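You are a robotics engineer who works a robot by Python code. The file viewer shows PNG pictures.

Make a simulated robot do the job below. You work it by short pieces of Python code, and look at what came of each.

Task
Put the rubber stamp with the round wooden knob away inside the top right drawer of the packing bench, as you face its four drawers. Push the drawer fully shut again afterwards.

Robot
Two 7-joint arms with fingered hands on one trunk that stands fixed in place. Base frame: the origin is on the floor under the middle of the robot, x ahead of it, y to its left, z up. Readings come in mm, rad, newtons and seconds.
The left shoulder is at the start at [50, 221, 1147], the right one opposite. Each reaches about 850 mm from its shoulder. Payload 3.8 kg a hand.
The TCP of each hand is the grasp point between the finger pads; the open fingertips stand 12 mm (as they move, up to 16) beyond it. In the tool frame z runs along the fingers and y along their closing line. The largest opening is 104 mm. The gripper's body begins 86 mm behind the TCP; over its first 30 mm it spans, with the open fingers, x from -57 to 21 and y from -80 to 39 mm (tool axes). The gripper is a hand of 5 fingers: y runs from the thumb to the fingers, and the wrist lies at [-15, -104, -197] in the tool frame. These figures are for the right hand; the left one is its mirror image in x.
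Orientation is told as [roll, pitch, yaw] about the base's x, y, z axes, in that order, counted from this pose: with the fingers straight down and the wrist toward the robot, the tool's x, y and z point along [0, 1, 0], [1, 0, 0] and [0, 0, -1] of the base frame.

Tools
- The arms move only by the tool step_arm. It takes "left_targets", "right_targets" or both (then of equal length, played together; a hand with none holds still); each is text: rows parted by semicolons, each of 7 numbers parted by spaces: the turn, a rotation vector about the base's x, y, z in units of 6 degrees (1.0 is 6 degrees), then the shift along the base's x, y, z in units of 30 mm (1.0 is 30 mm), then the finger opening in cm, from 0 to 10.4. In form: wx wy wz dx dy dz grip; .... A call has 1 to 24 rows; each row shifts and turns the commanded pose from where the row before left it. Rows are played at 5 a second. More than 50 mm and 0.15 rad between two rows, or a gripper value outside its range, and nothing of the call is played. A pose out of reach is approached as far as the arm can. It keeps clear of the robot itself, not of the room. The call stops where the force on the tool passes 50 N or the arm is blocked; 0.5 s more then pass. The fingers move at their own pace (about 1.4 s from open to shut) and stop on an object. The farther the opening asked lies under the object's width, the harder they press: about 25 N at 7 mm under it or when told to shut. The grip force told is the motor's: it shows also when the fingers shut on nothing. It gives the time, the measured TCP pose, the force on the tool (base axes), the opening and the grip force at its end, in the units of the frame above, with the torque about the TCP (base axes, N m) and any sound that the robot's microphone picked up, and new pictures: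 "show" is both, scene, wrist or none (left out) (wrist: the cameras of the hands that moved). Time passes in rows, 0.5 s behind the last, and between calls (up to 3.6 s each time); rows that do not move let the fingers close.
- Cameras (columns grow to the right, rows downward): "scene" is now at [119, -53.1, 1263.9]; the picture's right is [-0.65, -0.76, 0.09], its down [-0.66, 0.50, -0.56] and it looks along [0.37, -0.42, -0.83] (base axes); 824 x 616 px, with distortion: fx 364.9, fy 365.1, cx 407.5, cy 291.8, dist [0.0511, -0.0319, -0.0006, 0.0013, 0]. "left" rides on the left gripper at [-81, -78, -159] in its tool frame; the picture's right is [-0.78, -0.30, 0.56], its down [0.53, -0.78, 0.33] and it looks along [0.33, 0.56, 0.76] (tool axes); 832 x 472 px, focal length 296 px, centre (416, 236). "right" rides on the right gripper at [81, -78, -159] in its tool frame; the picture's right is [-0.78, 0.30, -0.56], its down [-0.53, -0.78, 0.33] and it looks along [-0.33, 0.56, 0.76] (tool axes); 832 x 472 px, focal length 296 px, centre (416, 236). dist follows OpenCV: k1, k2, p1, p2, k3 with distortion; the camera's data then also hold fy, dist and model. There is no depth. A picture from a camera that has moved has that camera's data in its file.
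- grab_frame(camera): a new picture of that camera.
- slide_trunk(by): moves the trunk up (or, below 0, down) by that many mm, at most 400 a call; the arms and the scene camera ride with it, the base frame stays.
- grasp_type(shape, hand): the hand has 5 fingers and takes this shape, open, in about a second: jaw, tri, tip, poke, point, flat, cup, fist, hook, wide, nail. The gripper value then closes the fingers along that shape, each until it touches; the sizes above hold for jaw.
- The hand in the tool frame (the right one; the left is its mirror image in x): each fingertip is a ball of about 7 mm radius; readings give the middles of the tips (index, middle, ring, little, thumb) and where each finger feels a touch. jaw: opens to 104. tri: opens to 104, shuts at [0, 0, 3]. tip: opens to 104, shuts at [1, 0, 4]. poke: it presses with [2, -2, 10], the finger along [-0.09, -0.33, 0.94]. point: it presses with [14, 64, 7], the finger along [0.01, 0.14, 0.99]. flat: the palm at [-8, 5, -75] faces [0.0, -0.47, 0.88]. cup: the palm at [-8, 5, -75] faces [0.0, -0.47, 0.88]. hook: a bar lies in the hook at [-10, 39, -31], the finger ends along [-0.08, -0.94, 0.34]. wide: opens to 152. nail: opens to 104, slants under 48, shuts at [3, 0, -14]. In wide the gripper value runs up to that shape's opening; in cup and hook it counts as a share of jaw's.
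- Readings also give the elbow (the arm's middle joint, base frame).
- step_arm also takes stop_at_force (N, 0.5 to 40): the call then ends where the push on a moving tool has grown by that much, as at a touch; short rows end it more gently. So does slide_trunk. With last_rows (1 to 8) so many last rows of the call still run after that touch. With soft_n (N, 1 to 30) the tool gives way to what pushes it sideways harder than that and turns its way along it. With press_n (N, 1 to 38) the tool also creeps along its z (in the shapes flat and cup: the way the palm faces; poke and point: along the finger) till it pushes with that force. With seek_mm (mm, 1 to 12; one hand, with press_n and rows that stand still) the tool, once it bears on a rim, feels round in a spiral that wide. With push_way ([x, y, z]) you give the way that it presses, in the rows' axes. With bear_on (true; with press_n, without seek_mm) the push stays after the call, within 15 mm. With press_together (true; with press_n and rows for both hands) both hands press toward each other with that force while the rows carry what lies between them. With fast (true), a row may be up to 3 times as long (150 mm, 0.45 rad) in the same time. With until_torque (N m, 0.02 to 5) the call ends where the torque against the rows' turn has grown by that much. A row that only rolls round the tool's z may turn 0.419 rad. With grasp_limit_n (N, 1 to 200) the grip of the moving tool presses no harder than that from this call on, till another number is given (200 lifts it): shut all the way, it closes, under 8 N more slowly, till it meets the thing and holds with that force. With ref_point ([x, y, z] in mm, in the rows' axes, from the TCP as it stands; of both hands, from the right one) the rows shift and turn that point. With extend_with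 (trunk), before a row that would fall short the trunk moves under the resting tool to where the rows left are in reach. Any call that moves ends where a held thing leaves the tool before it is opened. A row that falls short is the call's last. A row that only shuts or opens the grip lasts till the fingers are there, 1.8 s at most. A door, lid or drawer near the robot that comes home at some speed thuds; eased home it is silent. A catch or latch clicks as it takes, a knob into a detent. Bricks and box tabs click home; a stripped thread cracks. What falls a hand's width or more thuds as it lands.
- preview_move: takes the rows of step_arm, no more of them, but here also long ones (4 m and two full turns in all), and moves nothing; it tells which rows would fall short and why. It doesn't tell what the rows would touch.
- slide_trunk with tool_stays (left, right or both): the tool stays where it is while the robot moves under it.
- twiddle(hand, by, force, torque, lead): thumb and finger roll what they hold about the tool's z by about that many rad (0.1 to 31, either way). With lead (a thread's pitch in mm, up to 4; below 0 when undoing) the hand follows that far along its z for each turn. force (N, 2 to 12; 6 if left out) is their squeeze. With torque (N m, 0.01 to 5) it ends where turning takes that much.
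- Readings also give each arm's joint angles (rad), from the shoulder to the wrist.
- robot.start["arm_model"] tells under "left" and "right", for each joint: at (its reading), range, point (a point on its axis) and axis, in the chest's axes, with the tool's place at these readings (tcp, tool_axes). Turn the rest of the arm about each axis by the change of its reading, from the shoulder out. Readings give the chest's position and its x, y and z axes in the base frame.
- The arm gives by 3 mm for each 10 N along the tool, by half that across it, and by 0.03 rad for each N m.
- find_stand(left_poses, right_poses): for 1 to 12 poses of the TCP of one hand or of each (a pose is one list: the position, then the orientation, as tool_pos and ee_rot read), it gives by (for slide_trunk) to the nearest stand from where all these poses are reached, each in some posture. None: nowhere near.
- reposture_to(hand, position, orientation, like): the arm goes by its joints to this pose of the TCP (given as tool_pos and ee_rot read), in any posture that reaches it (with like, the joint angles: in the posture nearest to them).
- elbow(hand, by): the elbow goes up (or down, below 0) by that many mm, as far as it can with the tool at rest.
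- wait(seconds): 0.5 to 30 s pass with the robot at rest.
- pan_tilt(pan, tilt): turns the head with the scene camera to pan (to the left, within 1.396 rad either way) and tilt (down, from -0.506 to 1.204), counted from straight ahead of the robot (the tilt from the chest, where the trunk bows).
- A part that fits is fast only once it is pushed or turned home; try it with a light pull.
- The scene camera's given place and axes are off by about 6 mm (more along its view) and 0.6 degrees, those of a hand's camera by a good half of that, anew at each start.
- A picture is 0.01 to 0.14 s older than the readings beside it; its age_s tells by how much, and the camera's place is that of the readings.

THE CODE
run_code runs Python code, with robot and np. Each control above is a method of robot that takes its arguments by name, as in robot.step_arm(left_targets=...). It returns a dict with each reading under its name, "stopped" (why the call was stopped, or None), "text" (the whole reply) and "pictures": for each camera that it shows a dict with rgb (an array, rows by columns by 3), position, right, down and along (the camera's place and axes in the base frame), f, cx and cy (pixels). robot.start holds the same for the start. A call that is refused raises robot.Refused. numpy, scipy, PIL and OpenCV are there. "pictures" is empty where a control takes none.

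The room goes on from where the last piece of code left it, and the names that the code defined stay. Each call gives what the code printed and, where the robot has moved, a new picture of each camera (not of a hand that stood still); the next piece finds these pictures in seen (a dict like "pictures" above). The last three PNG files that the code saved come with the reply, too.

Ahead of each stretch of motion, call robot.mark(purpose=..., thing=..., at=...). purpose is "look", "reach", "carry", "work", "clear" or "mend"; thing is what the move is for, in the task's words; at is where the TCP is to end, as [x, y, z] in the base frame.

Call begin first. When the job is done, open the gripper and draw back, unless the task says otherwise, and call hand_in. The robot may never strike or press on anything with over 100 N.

Request:
begin()

```text
The code runs in /workdir/runs/start0.
clock: 0.0
left_tool_pos: [458.2, -65.2, 1150.6]
left_ee_rot: [0.001, 0.0, 0.0]
left_force: [0.4, -0.1, -0.6]
left_torque: [0.0, 0.01, 0.0]
left_width: 103.7
left_grip_force: 0.1
left_shape: jaw
left_fingertips: [[-6.5, 58.0, 2.3], [10.2, 59.0, 4.0], [27.4, 59.6, 0.0], [42.9, 56.8, -18.7], [0.7, -58.3, 2.5]]
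left_joint angles: [1.784, 0.134, -1.047, 1.703, 1.004, -2.011, 1.285]
left_elbow: [339.2, 235.2, 1183.0]
right_tool_pos: [322.4, -441.8, 1037.4]
right_ee_rot: [0.001, 0.0, -0.002]
right_force: [0.1, -0.4, -0.2]
right_torque: [-0.04, 0.01, 0.02]
right_width: 103.4
right_grip_force: 0.1
right_shape: jaw
right_fingertips: [[6.1, 58.6, 3.0], [-11.1, 59.0, 4.4], [-28.2, 59.2, -0.7], [-42.5, 56.6, -18.7], [0.5, -58.6, 1.9]]
right_joint angles: [-0.086, 0.827, 1.054, 2.325, 1.255, -1.899, 0.079]
right_elbow: [23.5, -450.8, 967.6]
trunk travel left (down, up): [-225.0, 231.0]
chest position: [11.3, 0.3, 1152.1]
chest axes: [[0.99, 0.0, -0.141], [0.0, 1.0, 0.0001], [0.141, -0.0001, 0.99]]
head pan, tilt: [-0.714, 0.871]
at 0 s; pictures: scene, right, left
```

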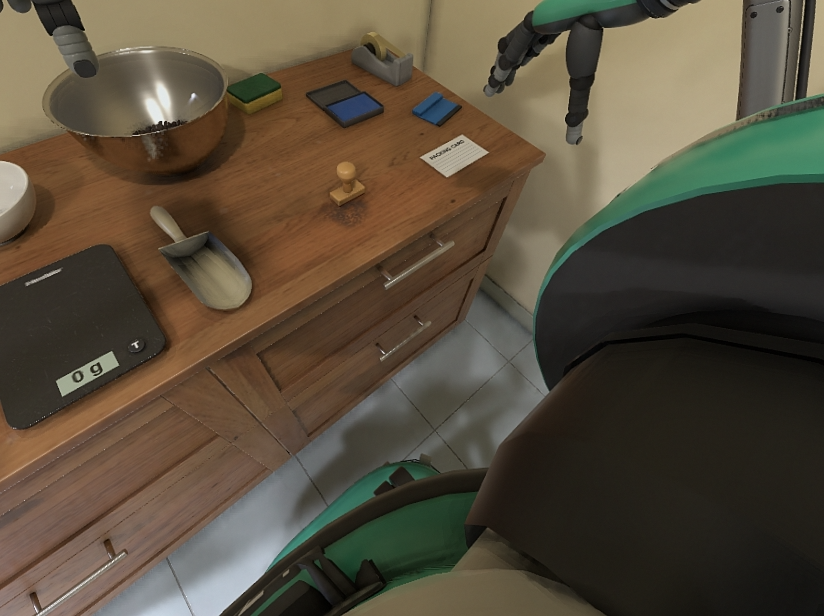

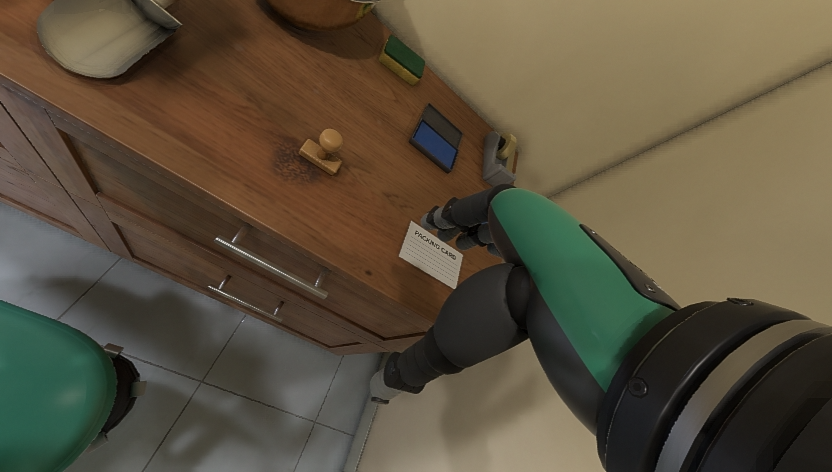

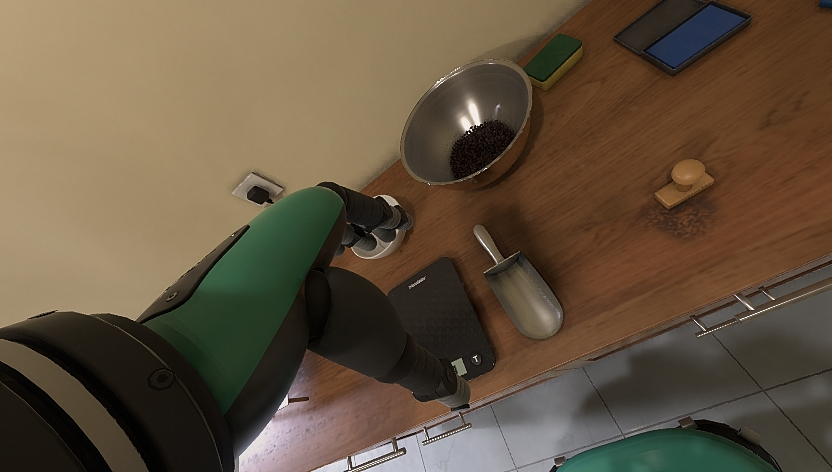

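```python
from PIL import Image
import cv2
S=robot.start
print(S.keys())
for k,p in S['pictures'].items():
    print(k,{a:(b if a!='rgb' else b.shape) for a,b in p.items()})
    Image.fromarray(p['rgb']).resize((p['rgb'].shape[1]*2,p['rgb'].shape[0]*2),Image.LANCZOS).save(f's_{k}.png')
print(S['arm_model'])
print([m for m in dir(robot) if not m.startswith('_')])
```

```text
dict_keys(['stopped', 'text', 'clock', 'left_tool_pos', 'left_ee_rot', 'left_force', 'left_torque', 'left_width', 'left_grip_force', 'left_shape', 'left_fingertips', 'left_joint angles', 'left_elbow', 'right_tool_pos', 'right_ee_rot', 'right_force', 'right_torque', 'right_width', 'right_grip_force', 'right_shape', 'right_fingertips', 'right_joint angles', 'right_elbow', 'trunk travel left (down, up)', 'chest position', 'chest axes', 'head pan, tilt', 'pictures', 'arm_model'])
scene {'position': array([ 119. ,  -53.1, 1263.9]), 'right': array([-0.6477, -0.7563,  0.0922]), 'down': array([-0.6634,  0.5003, -0.5563]), 'along': array([ 0.3746, -0.4215, -0.8258]), 'f': 364.9, 'cx': 407.5, 'cy': 291.8, 'fy': 365.1, 'dist': array([ 0.0511, -0.0319, -0.0006,  0.0013,  0.    ]), 'model': 'radial', 'age_s': 0.111, 'rgb': (616, 824, 3)}
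right {'position': array([ 243.5, -360.9, 1198.1]), 'right': array([ 0.2961, -0.7761,  0.5569]), 'down': array([-0.7765, -0.5351, -0.3328]), 'along': array([ 0.5563, -0.3338, -0.7611]), 'f': 295.8, 'cx': 416.0, 'cy': 236.0, 'age_s': 0.137, 'rgb': (472, 832, 3)}
left {'position': array([ 380.4, -145.4, 1309.7]), 'right': array([-0.2975, -0.775 , -0.5575]), 'down': array([-0.7771,  0.5357, -0.3302]), 'along': array([ 0.5546,  0.3351, -0.7618]), 'f': 295.8, 'cx': 416.0, 'cy': 236.0, 'age_s': 0.142, 'rgb': (472, 832, 3)}
{'left': {'at': [1.7832, 0.13422, -1.0472, 1.70414, 1.00374, -2.0101, 1.28509], 'range': [[-1.15192, 2.96706], [-0.40143, 2.56563], [-2.56563, 2.56563], [0.03491, 2.51327], [-2.86234, 2.86234], [-2.00713, 2.00713], [-3.00197, 3.00197]], 'point': [[39.7, 152.2, 0.2], [39.7, 221.2, 0.2], [124.6, 233.0, 18.5], [322.8, 234.9, 76.5], [338.6, 144.3, 135.1], [311.6, -49.3, 242.3], [350.5, -49.3, 203.5]], 'axis': [[0.0, -1.0, 0.0001], [-0.2111, 0.0001, 0.9775], [-0.9687, -0.1338, -0.2091], [0.2482, -0.4956, -0.8324], [0.1211, 0.8684, -0.4809], [-0.6774, -0.2818, -0.6795], [-0.7082, 0.0, 0.706]], 'slides': [False, False, False, False, False, False, False], 'tcp': [442.7, -64.3, 61.8], 'tool_axes': [[0.0, 1.0, -0.0001], [0.99, 0.0, 0.1407], [0.1407, -0.0001, -0.99]]}, 'right': {'at': [-0.0857, 0.82711, 1.05453, 2.32478, 1.25454, -1.89874, 0.07889], 'range': [[-1.15192, 2.96706], [-0.40143, 2.56563], [-2.56563, 2.56563], [0.03491, 2.51327], [-2.86234, 2.86234], [-2.00713, 2.00713], [-3.00197, 3.00197]], 'point': [[39.7, -151.9, 0.2], [39.7, -221.0, 0.3], [34.7, -285.4, -58.8], [39.0, -453.3, -179.1], [94.8, -473.3, -87.6], [192.4, -456.6, 112.3], [231.4, -456.6, 73.4]], 'axis': [[0.0, -1.0, 0.0001], [-0.9963, 0.0, 0.0855], [-0.0579, -0.736, -0.6745], [-0.8355, -0.3341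, 0.4363], [0.4379, 0.0747, 0.8959], [0.0556, -0.9969, 0.0559], [0.7085, -0.0001, -0.7058]], 'slides': [False, False, False, False, False, False, False], 'tcp': [323.7, -441.6, -68.3], 'tool_axes': [[0.0, 1.0, -0.0001], [0.99, 0.0, 0.1411], [0.1411, -0.0001, -0.99]]}}
['Refused', 'start']
at 0 s; pictures: s_scene.png, s_right.png, s_left.png
```

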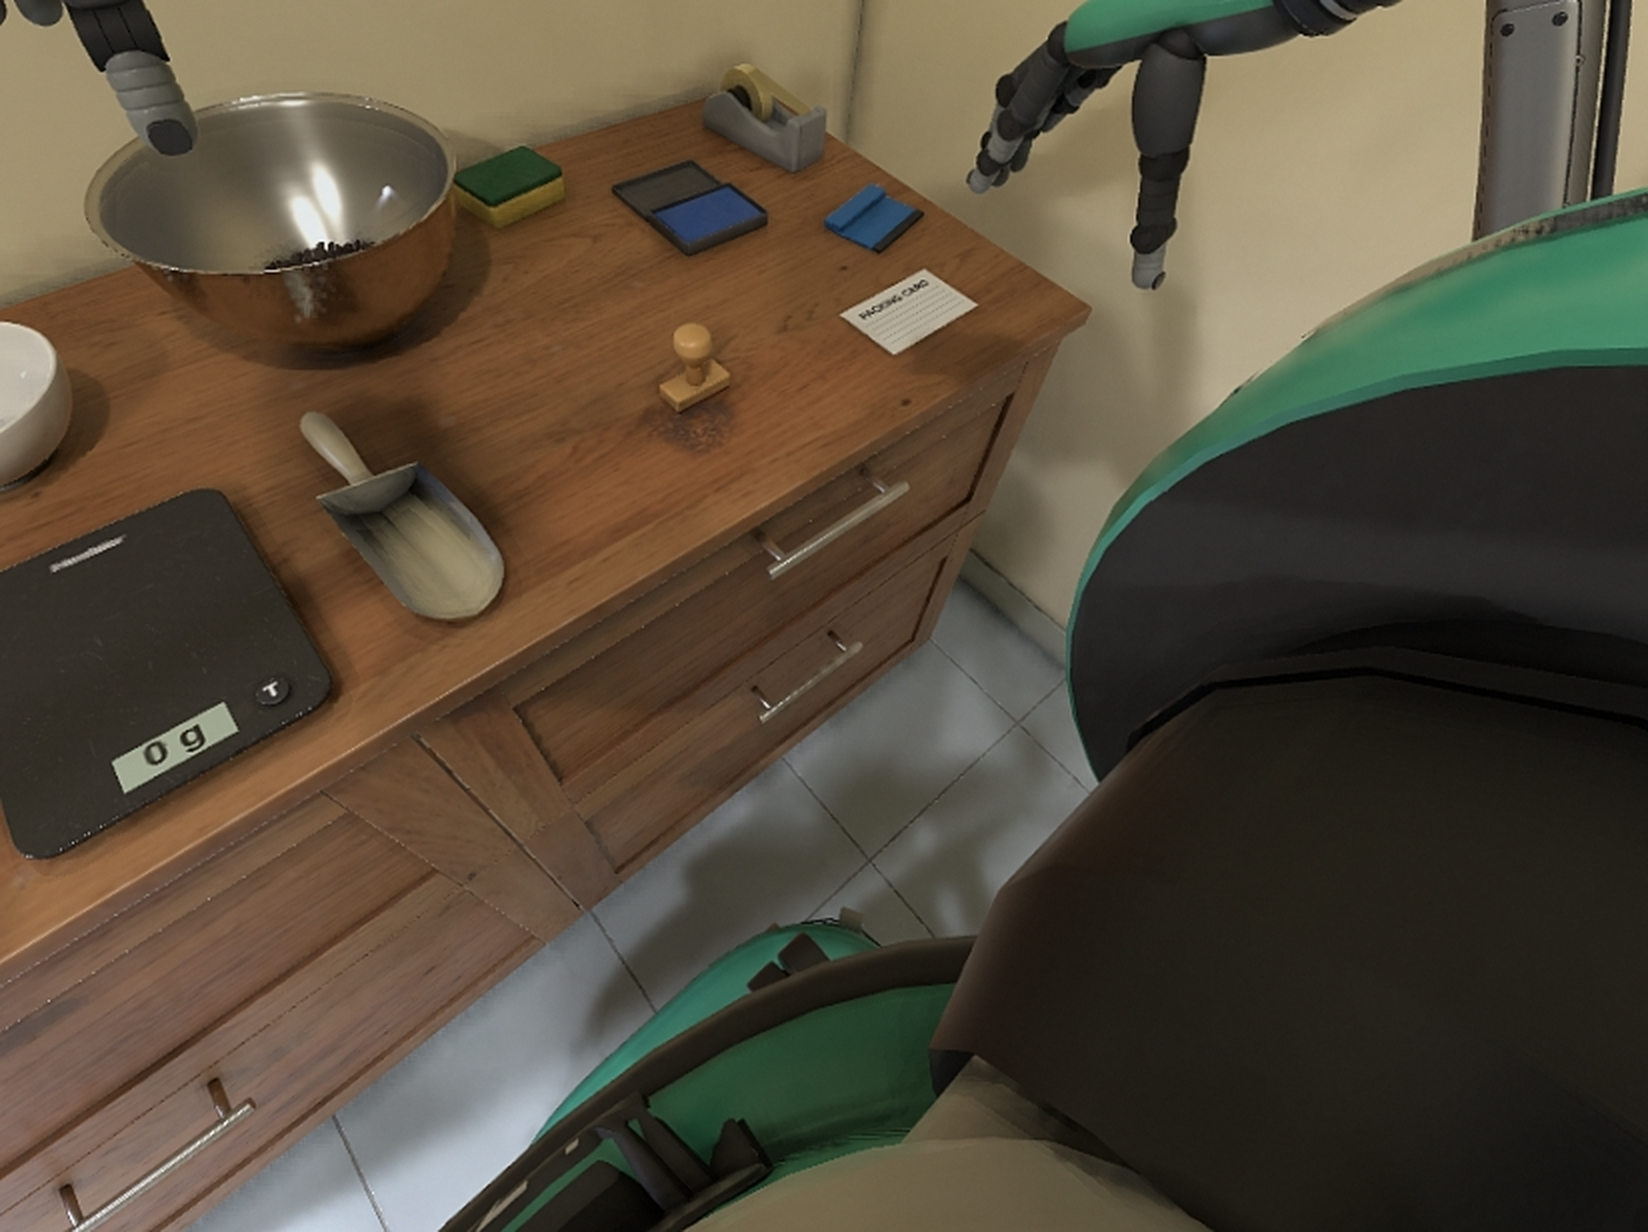

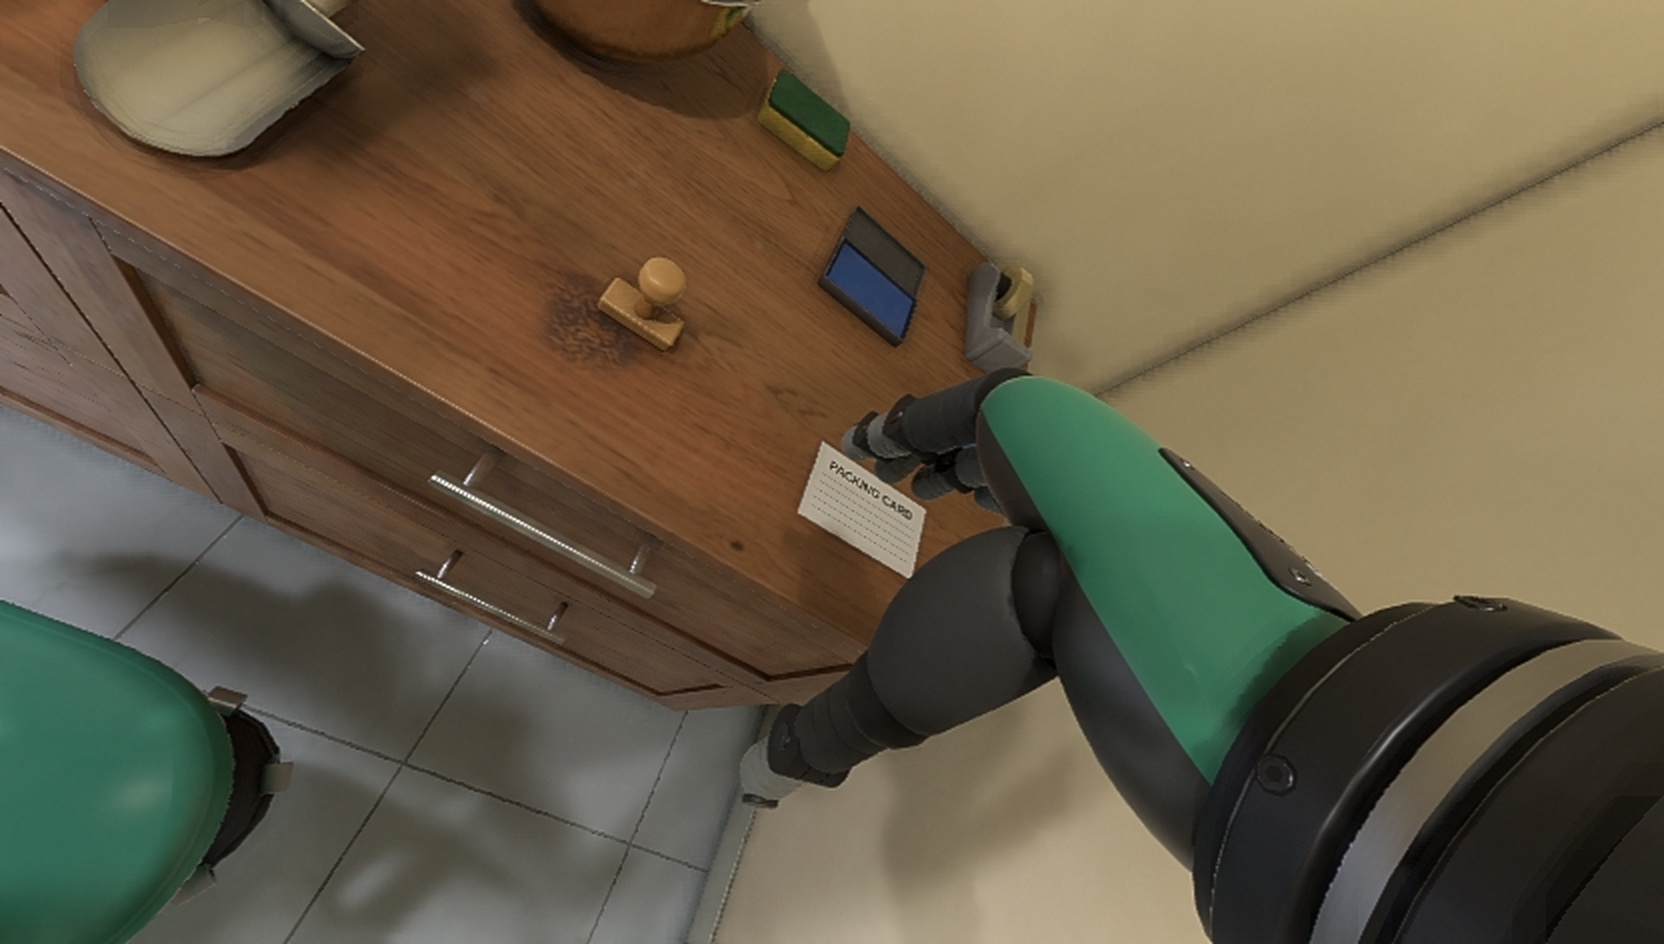

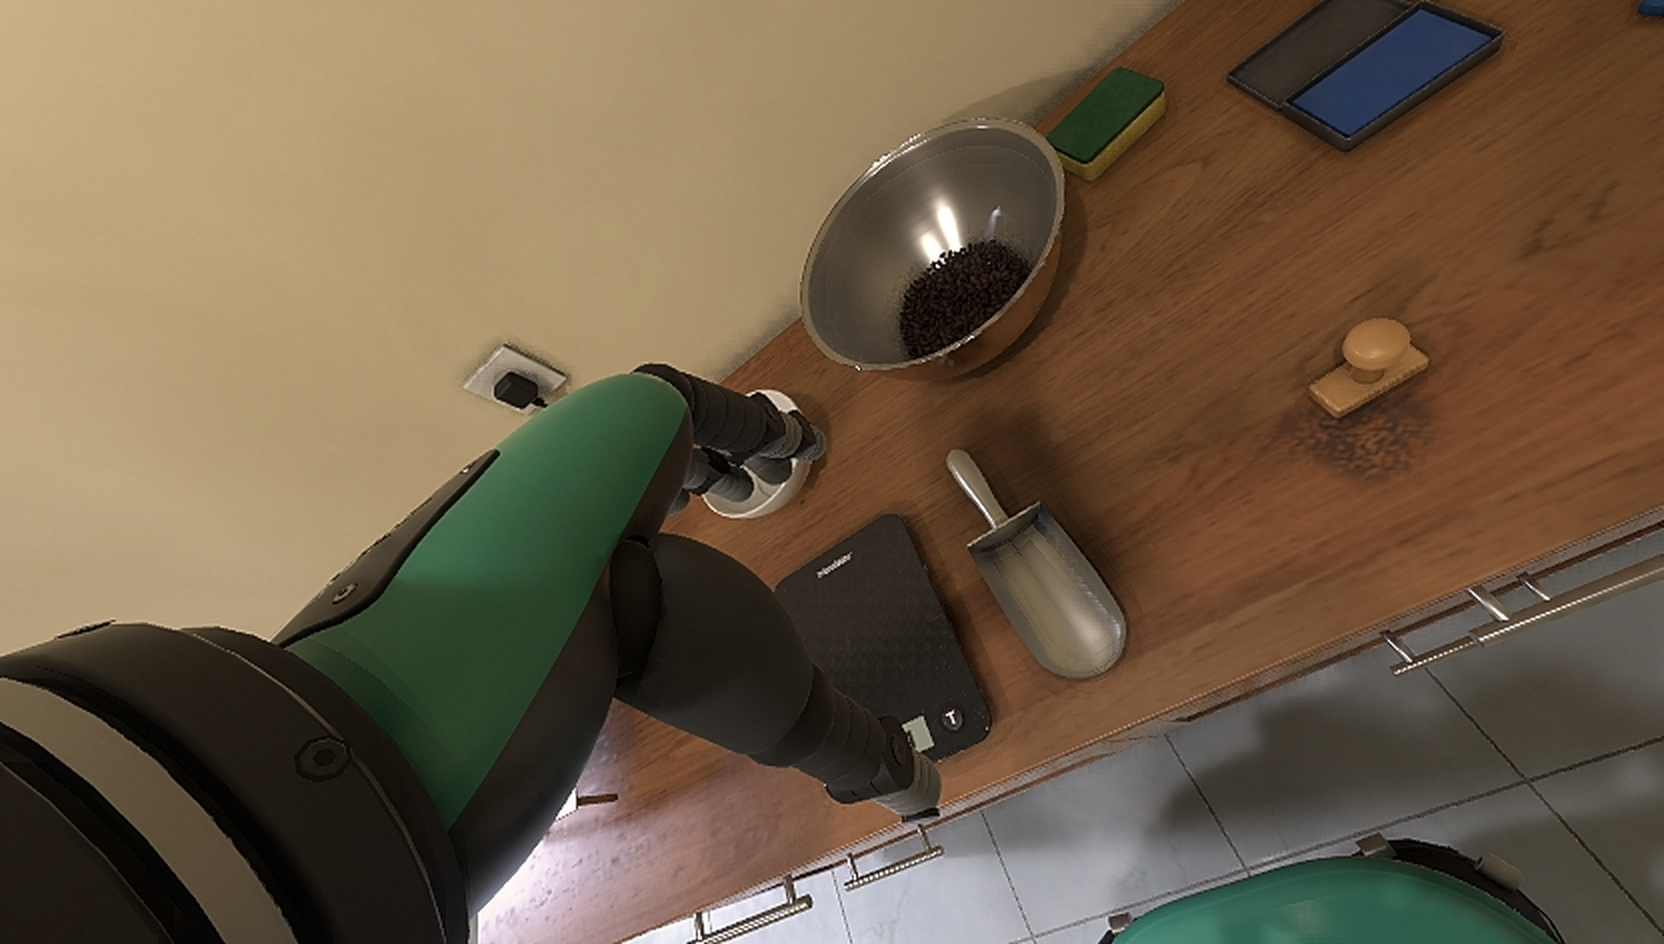

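```python
P0=S['pictures']
def ray(p,u,v):
    fx=p['f']; fy=p.get('fy',fx)
    if 'dist' in p:
        K=np.array([[fx,0,p['cx']],[0,fy,p['cy']],[0,0,1.]])
        x,y=cv2.undistortPoints(np.array([[[u,v]]],float),K,np.array(p['dist'],float))[0,0]
    else:
        x=(u-p['cx'])/fx; y=(v-p['cy'])/fy
    d=x*np.array(p['right'])+y*np.array(p['down'])+np.array(p['along'])
    return np.array(p['position'],float),d/np.linalg.norm(d)
def proj(p,X):
    X=np.atleast_2d(np.array(X,float))-np.array(p['position'])
    c=np.stack([X@np.array(p['right']),X@np.array(p['down']),X@np.array(p['along'])],1)
    fx=p['f']; fy=p.get('fy',fx)
    K=np.array([[fx,0,p['cx']],[0,fy,p['cy']],[0,0,1.]])
    uv,_=cv2.projectPoints(c,np.zeros(3),np.zeros(3),K,np.array(p.get('dist',np.zeros(5)),float))
    return uv[:,0]
def tri(obs):
    A=np.zeros((3,3));b=np.zeros(3);R=[]
    for p,u,v in obs:
        o,d=ray(p,u,v);M=np.eye(3)-np.outer(d,d);A+=M;b+=M@o;R.append((o,M))
    X=np.linalg.solve(A,b)
    return X.round(1),[round(float(np.linalg.norm(M@(X-o))),1) for o,M in R]
def onplane(p,u,v,ax,val):
    o,d=ray(p,u,v);return (o+d*(val-o[ax])/d[ax]).round(1)
from PIL import ImageDraw
def crop(p,box,name,s=6,pts=None,grid=10):
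    im=Image.fromarray(p['rgb']).crop(box).resize(((box[2]-box[0])*s,(box[3]-box[1])*s),Image.BICUBIC)
    d=ImageDraw.Draw(im)
    for x in range((box[0]//grid+1)*grid,box[2],grid):
        d.line([((x-box[0]+.5)*s,0),((x-box[0]+.5)*s,6)],fill=(255,255,0)); d.text(((x-box[0])*s-6,8),str(x),fill=(255,255,0))
    for y in range((box[1]//grid+1)*grid,box[3],grid):
        d.line([(0,(y-box[1]+.5)*s),(6,(y-box[1]+.5)*s)],fill=(255,255,0)); d.text((8,(y-box[1])*s-3),str(y),fill=(255,255,0))
    if pts is not None:
        for u,v in pts:
            x=(u-box[0]+.5)*s;y=(v-box[1]+.5)*s
            d.ellipse([x-3,y-3,x+3,y+3],outline=(255,0,0))
    im.save(name)
crop(P0['scene'],(310,140,560,380),'a.png',5)
crop(P0['right'],(190,110,370,340),'b.png',5)
crop(P0['left'],(630,140,832,350),'c.png',5)
```

```text
at 0 s; pictures: a.png, b.png, c.png
```

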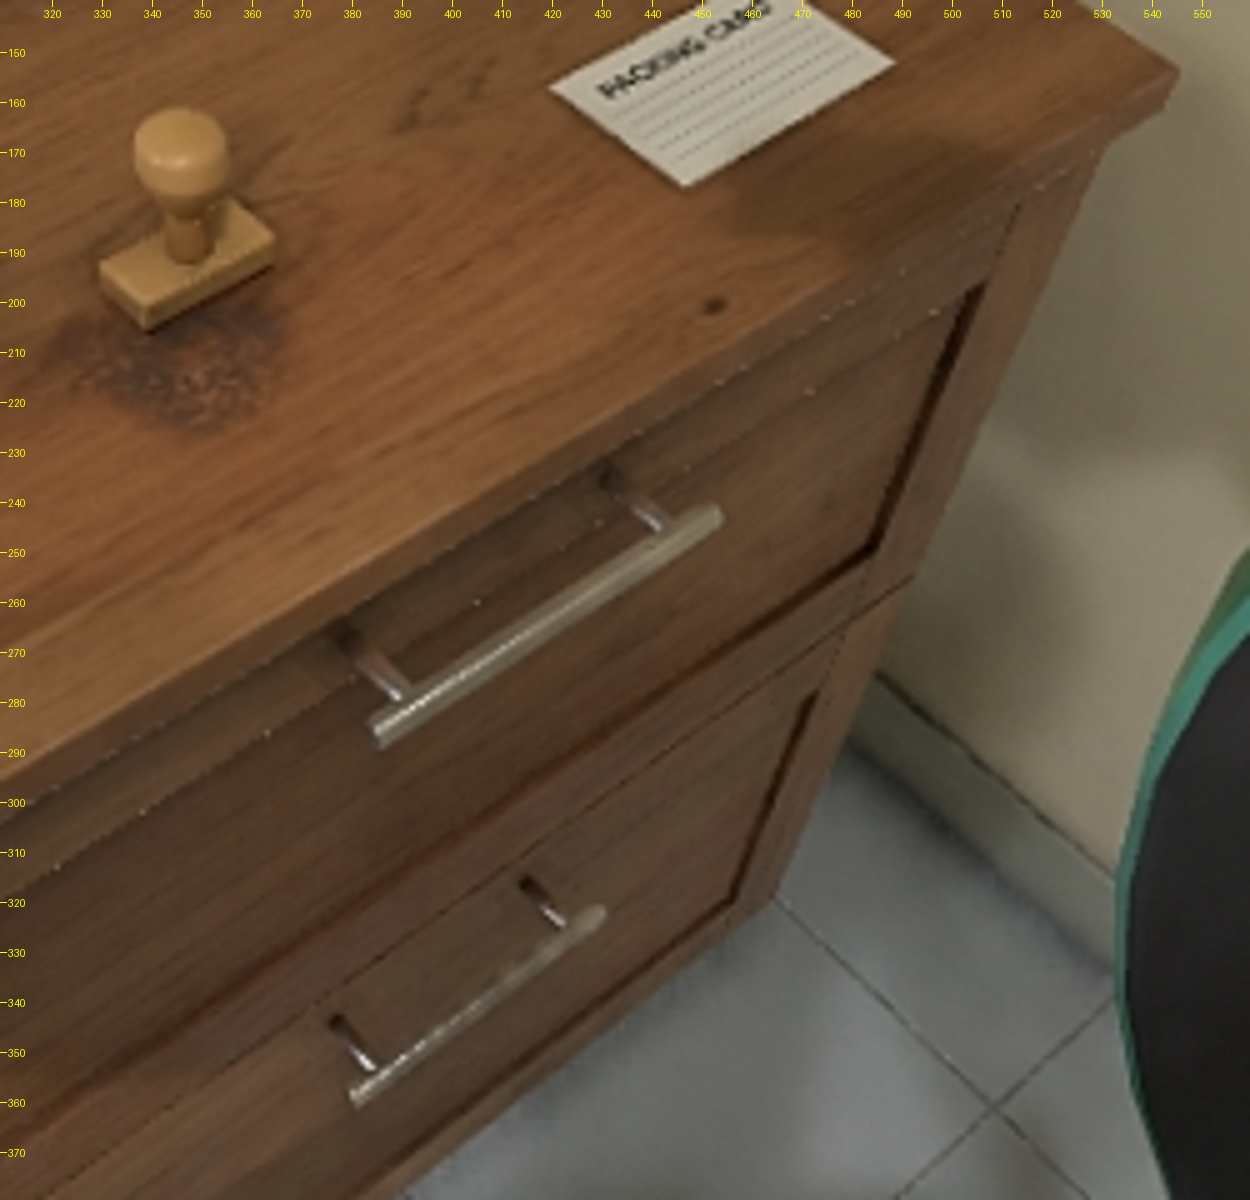

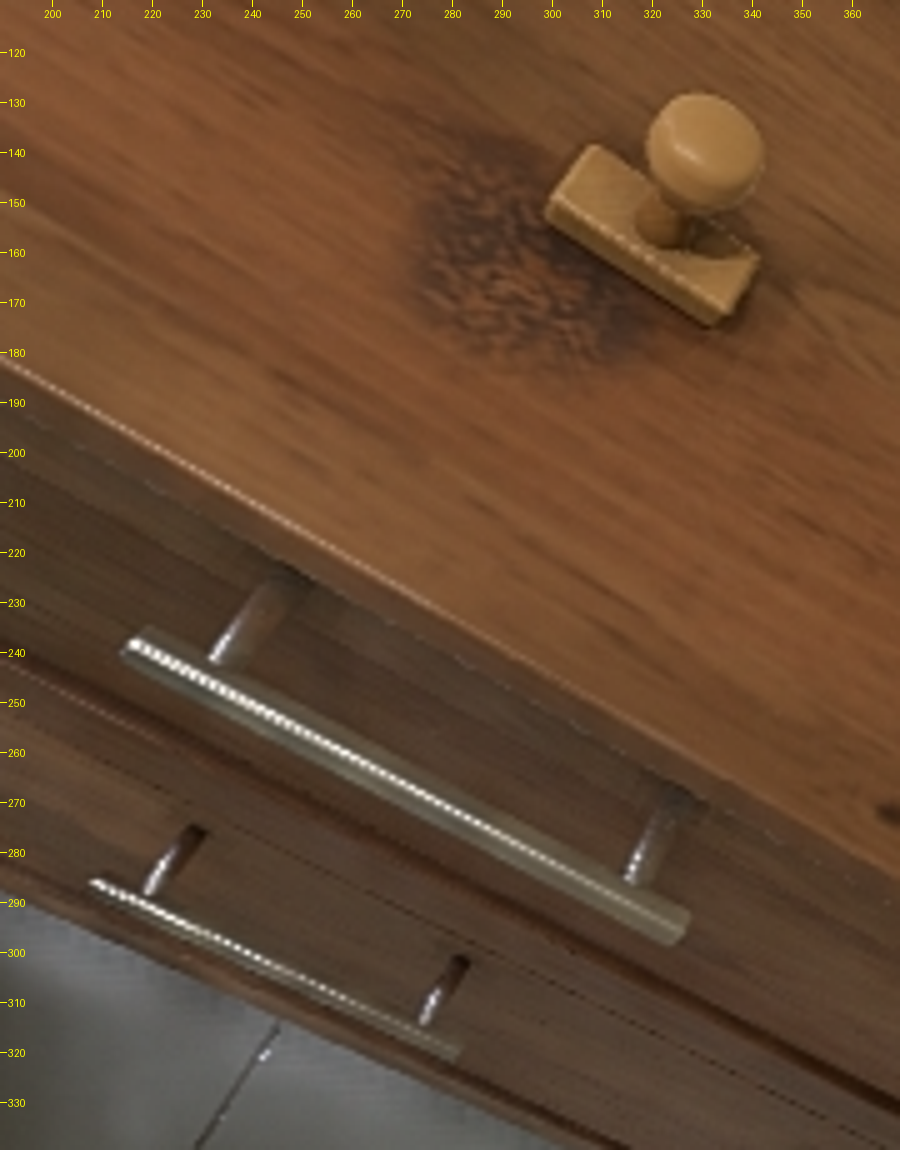

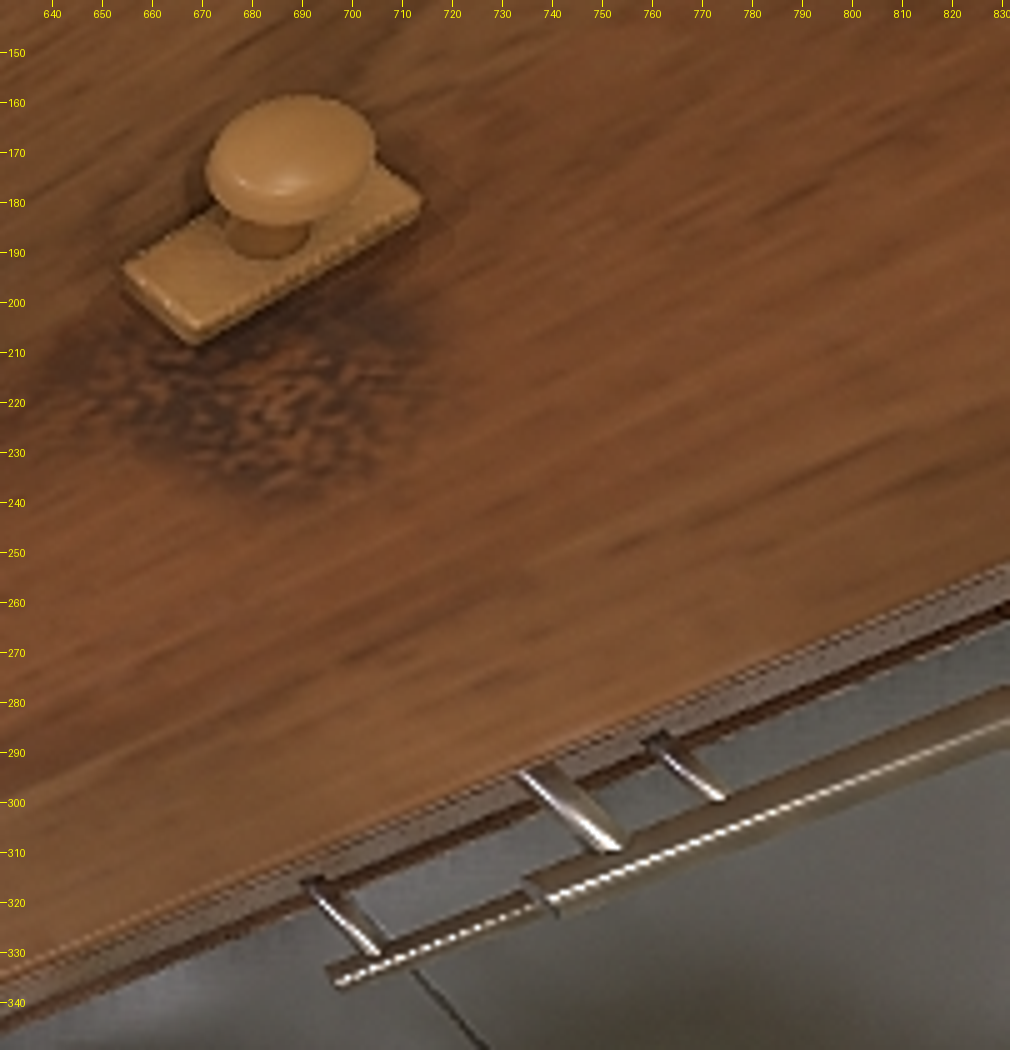

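```python
sc,rc,lc=P0['scene'],P0['right'],P0['left']
print('knob',tri([(sc,345.8,170.3),(rc,330.5,140),(lc,687.8,171.5)]))
print('base top FL',tri([(sc,338.5,201.7),(rc,300,149.8),(lc,668.5,205)]))
print('base top BL',tri([(sc,329.5,192),(rc,308,138.3),(lc,654.3,192.7)]))
print('base top FR',tri([(sc,364.5,187),(rc,334.5,172),(lc,714,178.5)]))
print('base top BR',tri([(sc,356,178.7),(rc,341.7,161)]))
print('bar L end',tri([(sc,384.5,285.8),(rc,215.7,238),(lc,737.5,318.5)]))
print('bar R end',tri([(sc,452.7,242.3),(rc,326,295.5)]))
print('post L at bar',tri([(sc,392,281),(rc,230.5,245.5),(lc,756,312)]))
print('post R at bar',tri([(sc,444,248),(rc,314,289)]))
print('post L root',tri([(sc,378,266),(rc,247,224.5)]))
print('post R root',tri([(sc,430.5,235),(rc,325,268.5)]))
print('low bar L',tri([(sc,380,359),(rc,207.5,285.8),(lc,696,334.7)]))
print('low bar R',tri([(sc,430,322),(rc,281.5,319.8)]))
print('low post L root',tri([(sc,376.7,343.7),(rc,229,275.5),(lc,692,316)]))
print('low post R root',tri([(sc,414.7,316),(rc,281.8,301.3),(lc,760.5,287.5)]))
print('knot',tri([(sc,452.3,200.7),(rc,368,272.3)]))
print('card',tri([(sc,419.3,157),(rc,410.7,220.5)]),tri([(sc,446.5,177),(rc,398.5,256)]),tri([(sc,488.5,152),(rc,455,288.5)]))
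```

```text
knob (array([ 549.1, -333.4,  858.1]), [3.2, 2.8, 2.5])
base top FL (array([ 536.5, -305.5,  814.3]), [3.0, 2.5, 2.8])
base top BL (array([ 560.6, -304. ,  818.1]), [3.5, 2.9, 3.2])
base top FR (array([ 537.7, -362.7,  817.4]), [3.2, 3.0, 2.7])
base top BR (array([ 557.5, -361.9,  823.9]), [2.3, 2.3])
bar L end (array([ 383.6, -286.7,  751.2]), [4.2, 2.7, 4.8])
bar R end (array([ 380.6, -451. ,  759.2]), [0.7, 0.7])
post L at bar (array([ 384.1, -305.8,  749.6]), [2.7, 2.3, 3.1])
post R at bar (array([ 382.5, -431.6,  754.4]), [1.0, 1.0])
post L root (array([ 418.8, -306.1,  756.8]), [2.5, 2.5])
post R root (array([ 418. , -430.2,  758.1]), [2.0, 2.0])
low bar L (array([ 383.2, -285.5,  445.9]), [5.9, 4.9, 7.2])
low bar R (array([ 378. , -448.9,  460.9]), [0.4, 0.4])
low post L root (array([ 419.5, -304.8,  444.3]), [5.5, 3.1, 6.6])
low post R root (array([ 419.8, -429.6,  447.5]), [5.4, 3.3, 6.4])
knot (array([ 423.7, -478.6,  813. ]), [1.9, 1.9])
card (array([ 549.2, -509.7,  813.7]), [3.1, 3.1]) (array([ 474.4, -512.5,  815.3]), [2.6, 2.6]) (array([ 473.6, -625.6,  825.7]), [1.7, 1.7])
at 0 s; pictures: none, as the robot has not moved
```

```python
from scipy.spatial.transform import Rotation as Rot
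R0=np.array([[0,1,0],[1,0,0],[0,0,-1.]]).T
def Rof(rpy): return Rot.from_euler('xyz',rpy).as_matrix()@R0
def rpyof(R): return Rot.from_matrix(R@R0.T).as_euler('xyz')
def tips(r,h):
    return np.array(r[h+'_tool_pos'])+np.array(r[h+'_fingertips'])@Rof(r[h+'_ee_rot']).T
pt=proj(sc,np.vstack([tips(S,'right'),tips(S,'left')]))
print(pt)
crop(sc,(470,30,620,160),'a.png',7,pts=pt)
crop(sc,(30,0,130,100),'b.png',7,pts=pt)
crop(sc,(130,300,420,520),'c.png',4)
for z in (800,805,810):
    print(z,[onplane(sc,u,v,2,z) for u,v in [(545,153.5),(310,289),(412,66),(350,50.5)]],[onplane(rc,u,v,2,z) for u,v in [(190,181),(280,233),(0,73)]],[onplane(lc,u,v,2,z) for u,v in [(630,333),(830,252)]])
```

```text
[[ 4.88941900e+02  9.56879074e+01]
 [ 4.97714833e+02  9.27012074e+01]
 [ 5.07938143e+02  8.45402324e+01]
 [ 5.22045812e+02  6.68878544e+01]
 [ 5.70594115e+02  1.42849975e+02]
 [ 4.33659889e+01 -8.46085712e+00]
 [ 1.91537200e+01  2.10075735e-01]
 [-9.51844134e+00  2.05330362e+00]
 [-3.90158739e+01 -1.11595696e+01]
 [ 7.69715470e+01  6.17469881e+01]]
800 [array([ 422.5, -760.1,  800. ]), array([ 421.8, -175.8,  800. ]), array([ 854.9, -754.7,  800. ]), array([ 997.3, -662.6,  800. ])] [array([ 411.4, -233.9,  800. ]), array([ 411.6, -349.7,  800. ]), array([409.6, -53. , 800. ])] [array([ 414.2, -165.4,  800. ]), array([ 411.8, -380.9,  800. ])]
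805 [array([ 419.2, -752.5,  805. ]), array([ 418.5, -174.4,  805. ]), array([ 847. , -747.1,  805. ]), array([ 987.9, -656. ,  805. ])] [array([ 409.3, -235.5,  805. ]), array([ 409.5, -349.9,  805. ]), array([407.5, -56.9, 805. ])] [array([ 413.9, -165.2,  805. ]), array([ 411.5, -378.5,  805. ])]
810 [array([ 416. , -744.9,  810. ]), array([ 415.3, -173.1,  810. ]), array([ 839.1, -739.5,  810. ]), array([ 978.4, -649.4,  810. ])] [array([ 407.2, -237.1,  810. ]), array([ 407.4, -350. ,  810. ]), array([405.4, -60.7, 810. ])] [array([ 413.6, -165. ,  810. ]), array([ 411.2, -376.2,  810. ])]
at 0 s; pictures: a.png, b.png, c.png
```

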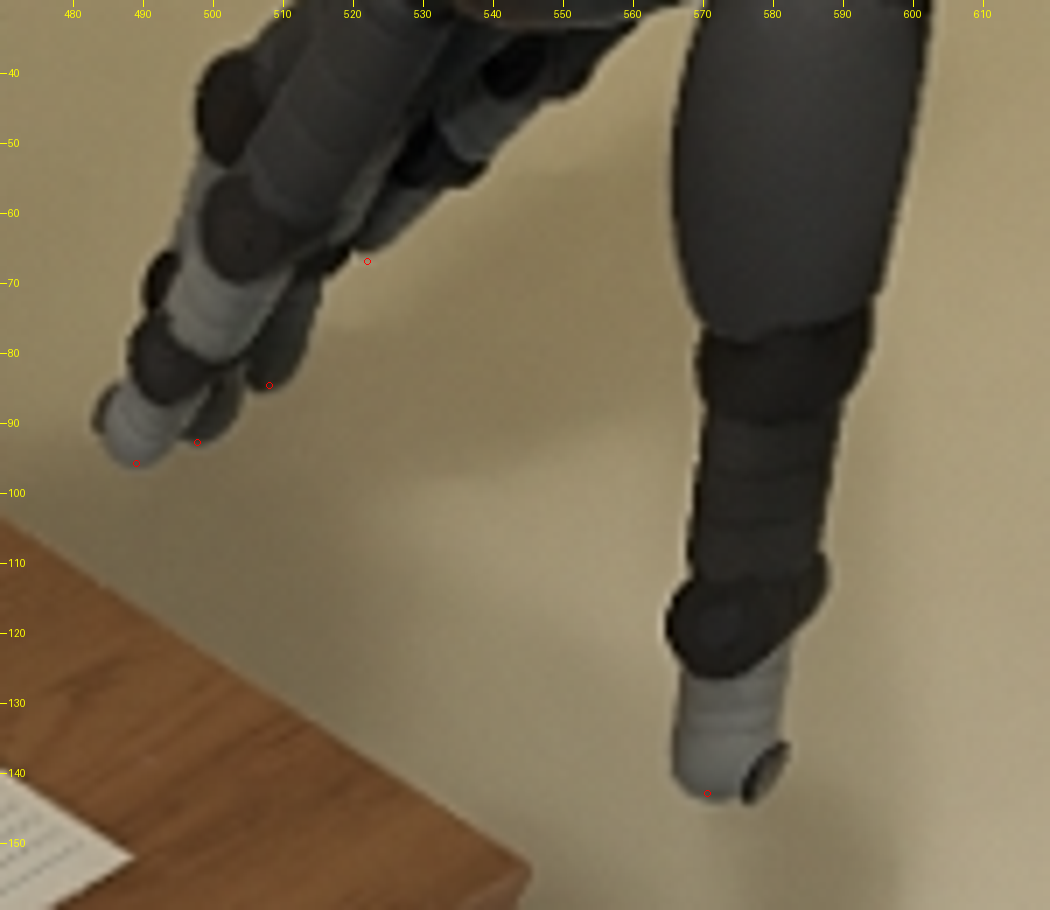

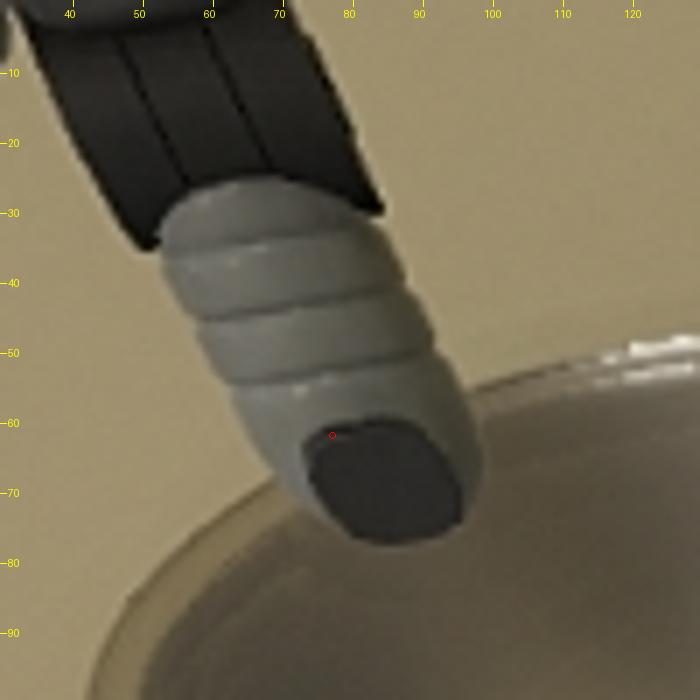

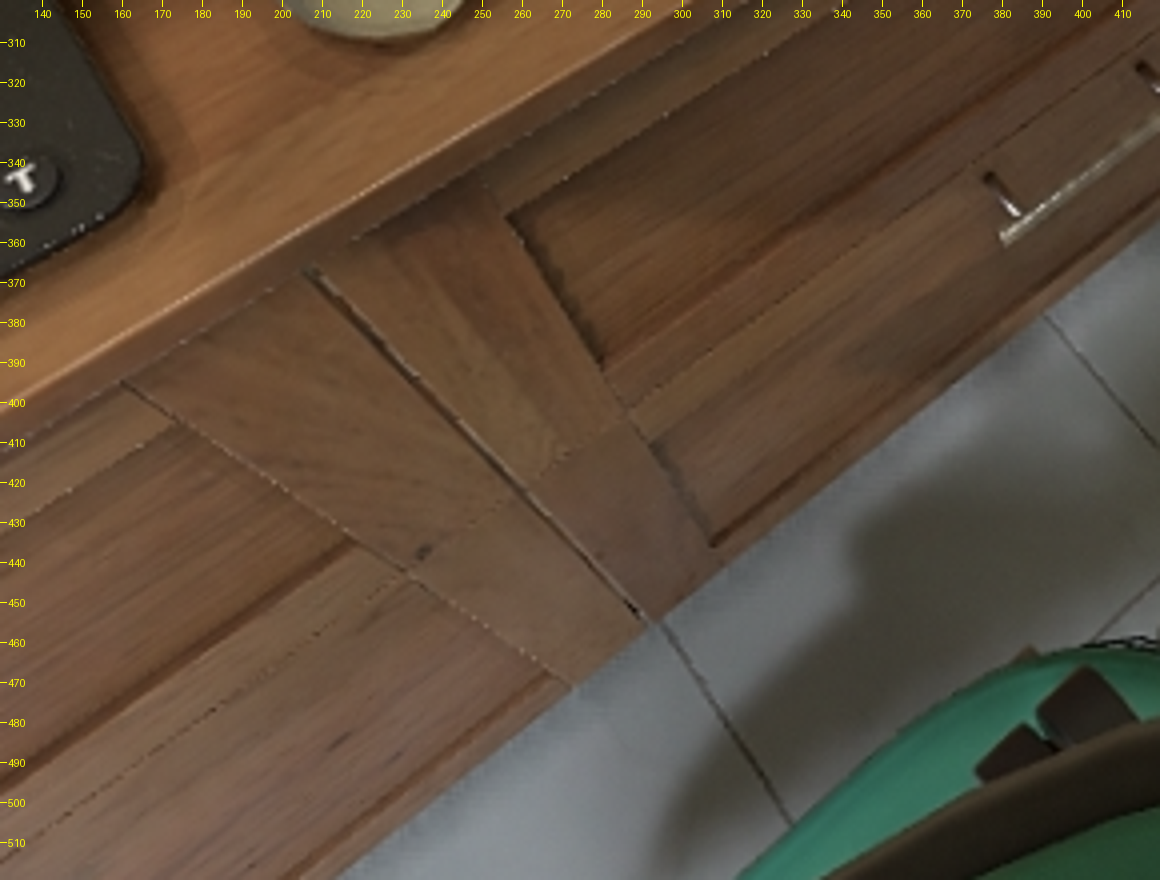

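```python
from scipy.optimize import least_squares
def adj(p,d):
    q=dict(p);Rm=Rot.from_rotvec(d[3:]).as_matrix()
    q['position']=np.array(p['position'])+d[:3]
    for k in('right','down','along'):q[k]=Rm@np.array(p[k])
    return q
OB={'knob':[(0,345.8,170.3),(1,330.5,140),(2,687.8,171.5)],
'FL':[(0,338.5,201.7),(1,300,149.8),(2,668.5,205)],
'BL':[(0,329.5,192),(1,308,138.3),(2,654.3,192.7)],
'FR':[(0,364.5,187),(1,334.5,172),(2,714,178.5)],
'BR':[(0,356,178.7),(1,341.7,161)],
'barL':[(0,384.5,285.8),(1,215.7,238),(2,737.5,318.5)],
'barR':[(0,452.7,242.3),(1,326,295.5)],
'pL':[(0,392,281),(1,230.5,245.5),(2,756,312)],
'pR':[(0,444,248),(1,314,289)],
'rL':[(0,378,266),(1,247,224.5)],
'rR':[(0,430.5,235),(1,325,268.5)],
'lbL':[(0,380,359),(1,207.5,285.8),(2,696,334.7)],
'lrL':[(0,376.7,343.7),(1,229,275.5),(2,692,316)],
'lrR':[(0,414.7,316),(1,281.8,301.3),(2,760.5,287.5)],
'knot':[(0,452.3,200.7),(1,368,272.3)],
'c1':[(0,419.3,157),(1,410.7,220.5)],'c2':[(0,446.5,177),(1,398.5,256)],'c3':[(0,488.5,152),(1,455,288.5)],
'T':[(0,135.3,344.8),(2,475.5,358.5)],
'ink':[(0,345,126.5),(1,409.5,142),(2,673,76)],
}
cams=[sc,rc,lc];names=list(OB)
X0=np.array([tri([(cams[c],u,v) for c,u,v in OB[n]])[0] for n in names])
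tp=np.vstack([tips(S,'right')[[0,4]],tips(S,'left')[[4]]]);tuv=np.array([[489.5,91],[573,137.5],[84,63]])
def res(x):
    d=x[:18].reshape(3,6);X=dict(zip(names,x[18:].reshape(-1,3)));cs=[adj(c,e) for c,e in zip(cams,d)]
    r=[]
    for n in names:
        for c,u,v in OB[n]: r+=list((proj(cs[c],X[n])[0]-[u,v])/0.7)
    r+=list(((proj(cs[0],tp)-tuv)/2.5).ravel())
    for i,s in enumerate((1,.55,.55)): r+=list(d[i,:3]/(4*s))+list(d[i,3:]/(0.007*s))
    for a,b in [('barL','barR'),('barL','pL'),('pL','pR'),('pL','rL'),('pR','rR'),('c1','c2'),('c2','c3'),('c1','knot'),('FL','FR'),('FL','BL'),('BL','BR'),('lrL','lrR'),('lbL','lrL')]: r.append((X[a][2]-X[b][2])/0.7)
    for a,b in [('rL','lrL'),('rR','lrR'),('barL','lbL')]: r+=list((X[a][:2]-X[b][:2])/1.0)
    return np.array(r)
o=least_squares(res,np.r_[np.zeros(18),X0.ravel()],x_scale=np.r_[np.tile([1,1,1,.002,.002,.002],3),np.ones(X0.size)],loss='soft_l1')
D=o.x[:18].reshape(3,6);print(D.round(4),o.cost)
XX=dict(zip(names,o.x[18:].reshape(-1,3).round(1)))
for n in names:print(n,XX[n])
sc2,rc2,lc2=[adj(c,e) for c,e in zip(cams,D)]
z=XX['c1'][2]
print('edge',[onplane(sc2,u,v,2,z) for u,v in [(545,153.5),(310,289),(130,400)]],[onplane(rc2,u,v,2,z) for u,v in [(190,181),(280,233),(0,73)]],[onplane(lc2,u,v,2,z) for u,v in [(630,333),(830,252)]])
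xf=XX['rL'][0]
print('front',[onplane(sc2,u,v,0,xf) for u,v in [(207,367),(261,421),(291,455),(492,254.5),(530,169),(464,320),(256,353),(280,391)]])
```

```text
[[-2.5497e+00  6.3390e-01  3.2950e+00  1.4900e-02  2.7000e-03  4.0000e-04]
 [ 6.1700e-01  8.3990e-01  1.0800e-01 -2.8000e-03 -2.6000e-03 -4.0000e-04]
 [ 9.6770e-01  7.4950e-01 -1.7000e-03 -1.5000e-03  1.0000e-04  2.0000e-04]] 14.284300445780605
knob [ 553.4 -333.6  851.6]
FL [ 540.1 -304.8  808.9]
BL [ 566.5 -303.9  809.1]
FR [ 542.8 -363.7  808.9]
BR [ 569.2 -363.1  809.2]
barL [ 387.  -285.7  738.8]
barR [ 387.7 -456.2  738.8]
pL [ 386.6 -305.9  738.8]
pR [ 388.1 -434.5  738.6]
rL [ 425.6 -305.   738.9]
rR [ 425.9 -434.3  738.5]
lbL [ 387.4 -285.2  417.3]
lrL [ 425.3 -304.9  417.3]
lrR [ 425.8 -434.4  417.3]
knot [ 432.8 -485.5  793.6]
c1 [ 564.1 -518.5  793.6]
c2 [ 487.  -522.3  793.6]
c3 [ 493.3 -650.5  793.7]
T [465.5  49.9 816.5]
ink [ 728.2 -449.7  794.6]
edge [array([ 418. , -750. ,  793.6]), array([ 422.6, -169.8,  793.6]), array([414.2,  85.2, 793.6])] [array([ 415.9, -232.2,  793.6]), array([ 416.2, -349.9,  793.6]), array([413.9, -48.7, 793.6])] [array([ 415.6, -165.6,  793.6]), array([ 413.2, -384. ,  793.6])]
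front [array([425.6,   3.4, 747.6]), array([425.6,   2.5, 443.4]), array([425.6,   8.1,  64.2]), array([ 425.6, -727.6,  461.6]), array([ 425.6, -729. ,  758.5]), array([ 425.6, -732.8,   62.2]), array([425.6, -59.4, 706.9]), array([425.6, -59. , 520.2])]
at 0 s; pictures: none, as the robot has not moved
```

```python
from scipy.spatial.transform import Slerp
last=S
def pose(r=None,h='right'):
    r=r or last
    return np.array(r[h+'_tool_pos'],float),Rof(r[h+'_ee_rot'])
def Rdeg(r,p,y): return Rof(np.radians([r,p,y]))
def rows_from(p0,Ra,seq):
    out=[];p=np.array(p0,float);R=Ra
    for q,Rq,g in seq:
        w=Rot.from_matrix(Rq@R.T).as_rotvec();d=np.array(q)-p
        out.append(' '.join(f'{v:.4f}' for v in list(np.degrees(w)/6)+list(d/30)+[g/10]))
        p=np.array(q,float);R=Rq
    return '; '.join(out)
def ease(n,a=0.25):
    t=(np.arange(n)+.5)/n;v=np.minimum(1,np.minimum(t,1-t)/a+0.15);return np.cumsum(v)/v.sum()
def line(p0,Ra,g0,p1,Rb,g1,n,a=0.25):
    sl=Slerp([0,1],Rot.from_matrix([Ra,Rb]))
    return [(np.array(p0)+(np.array(p1)-np.array(p0))*s,sl(min(s,1)).as_matrix(),g0+(g1-g0)*s) for s in ease(n,a)]
def show(r,h='right'):
    print('stopped',r['stopped'],'t',r.get('clock'))
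    for k in('tool_pos','ee_rot','force','torque','width','grip_force','joint angles','elbow','fingertips'):print(' ',k,r.get(h+'_'+k))
    print('\n'.join(l for l in r['text'].split('\n') if not l.startswith(('left_','right_tool','right_ee','right_force','right_torque','right_width','right_grip','right_joint','right_elbow','right_fingertips'))))
p,R=pose()
Rh=Rdeg(0,-60,0)
bar=np.array([387,-357,740.])
pre=bar-55*Rh[:,2]
seq=line(p,R,103,pre,Rh,38,12)+[(bar,Rh,38)]+[(bar-[d,0,0],Rh,10) for d in(50,100,150,200,250)]
r=robot.preview_move(right_targets=rows_from(p,R,seq));print(r['text'])
```

```text
right hand would fall short: row 4, 5, 6, 7, 8, 9, 10 (row 4: joint 4 at its end (1 is at the shoulder); short by 17.0 mm and 0.07 rad; another posture of the arm reaches the last pose; with extend_with the robot looks for a place from which the rows are in reach)
right fingertips at the last pose, as now bent (base frame): [[168.0, -351.0, 790.0], [169.0, -368.0, 791.0], [166.0, -385.0, 793.0], [148.0, -400.0, 800.0], [109.0, -357.0, 689.0]]
at 0 s; pictures: scene
```

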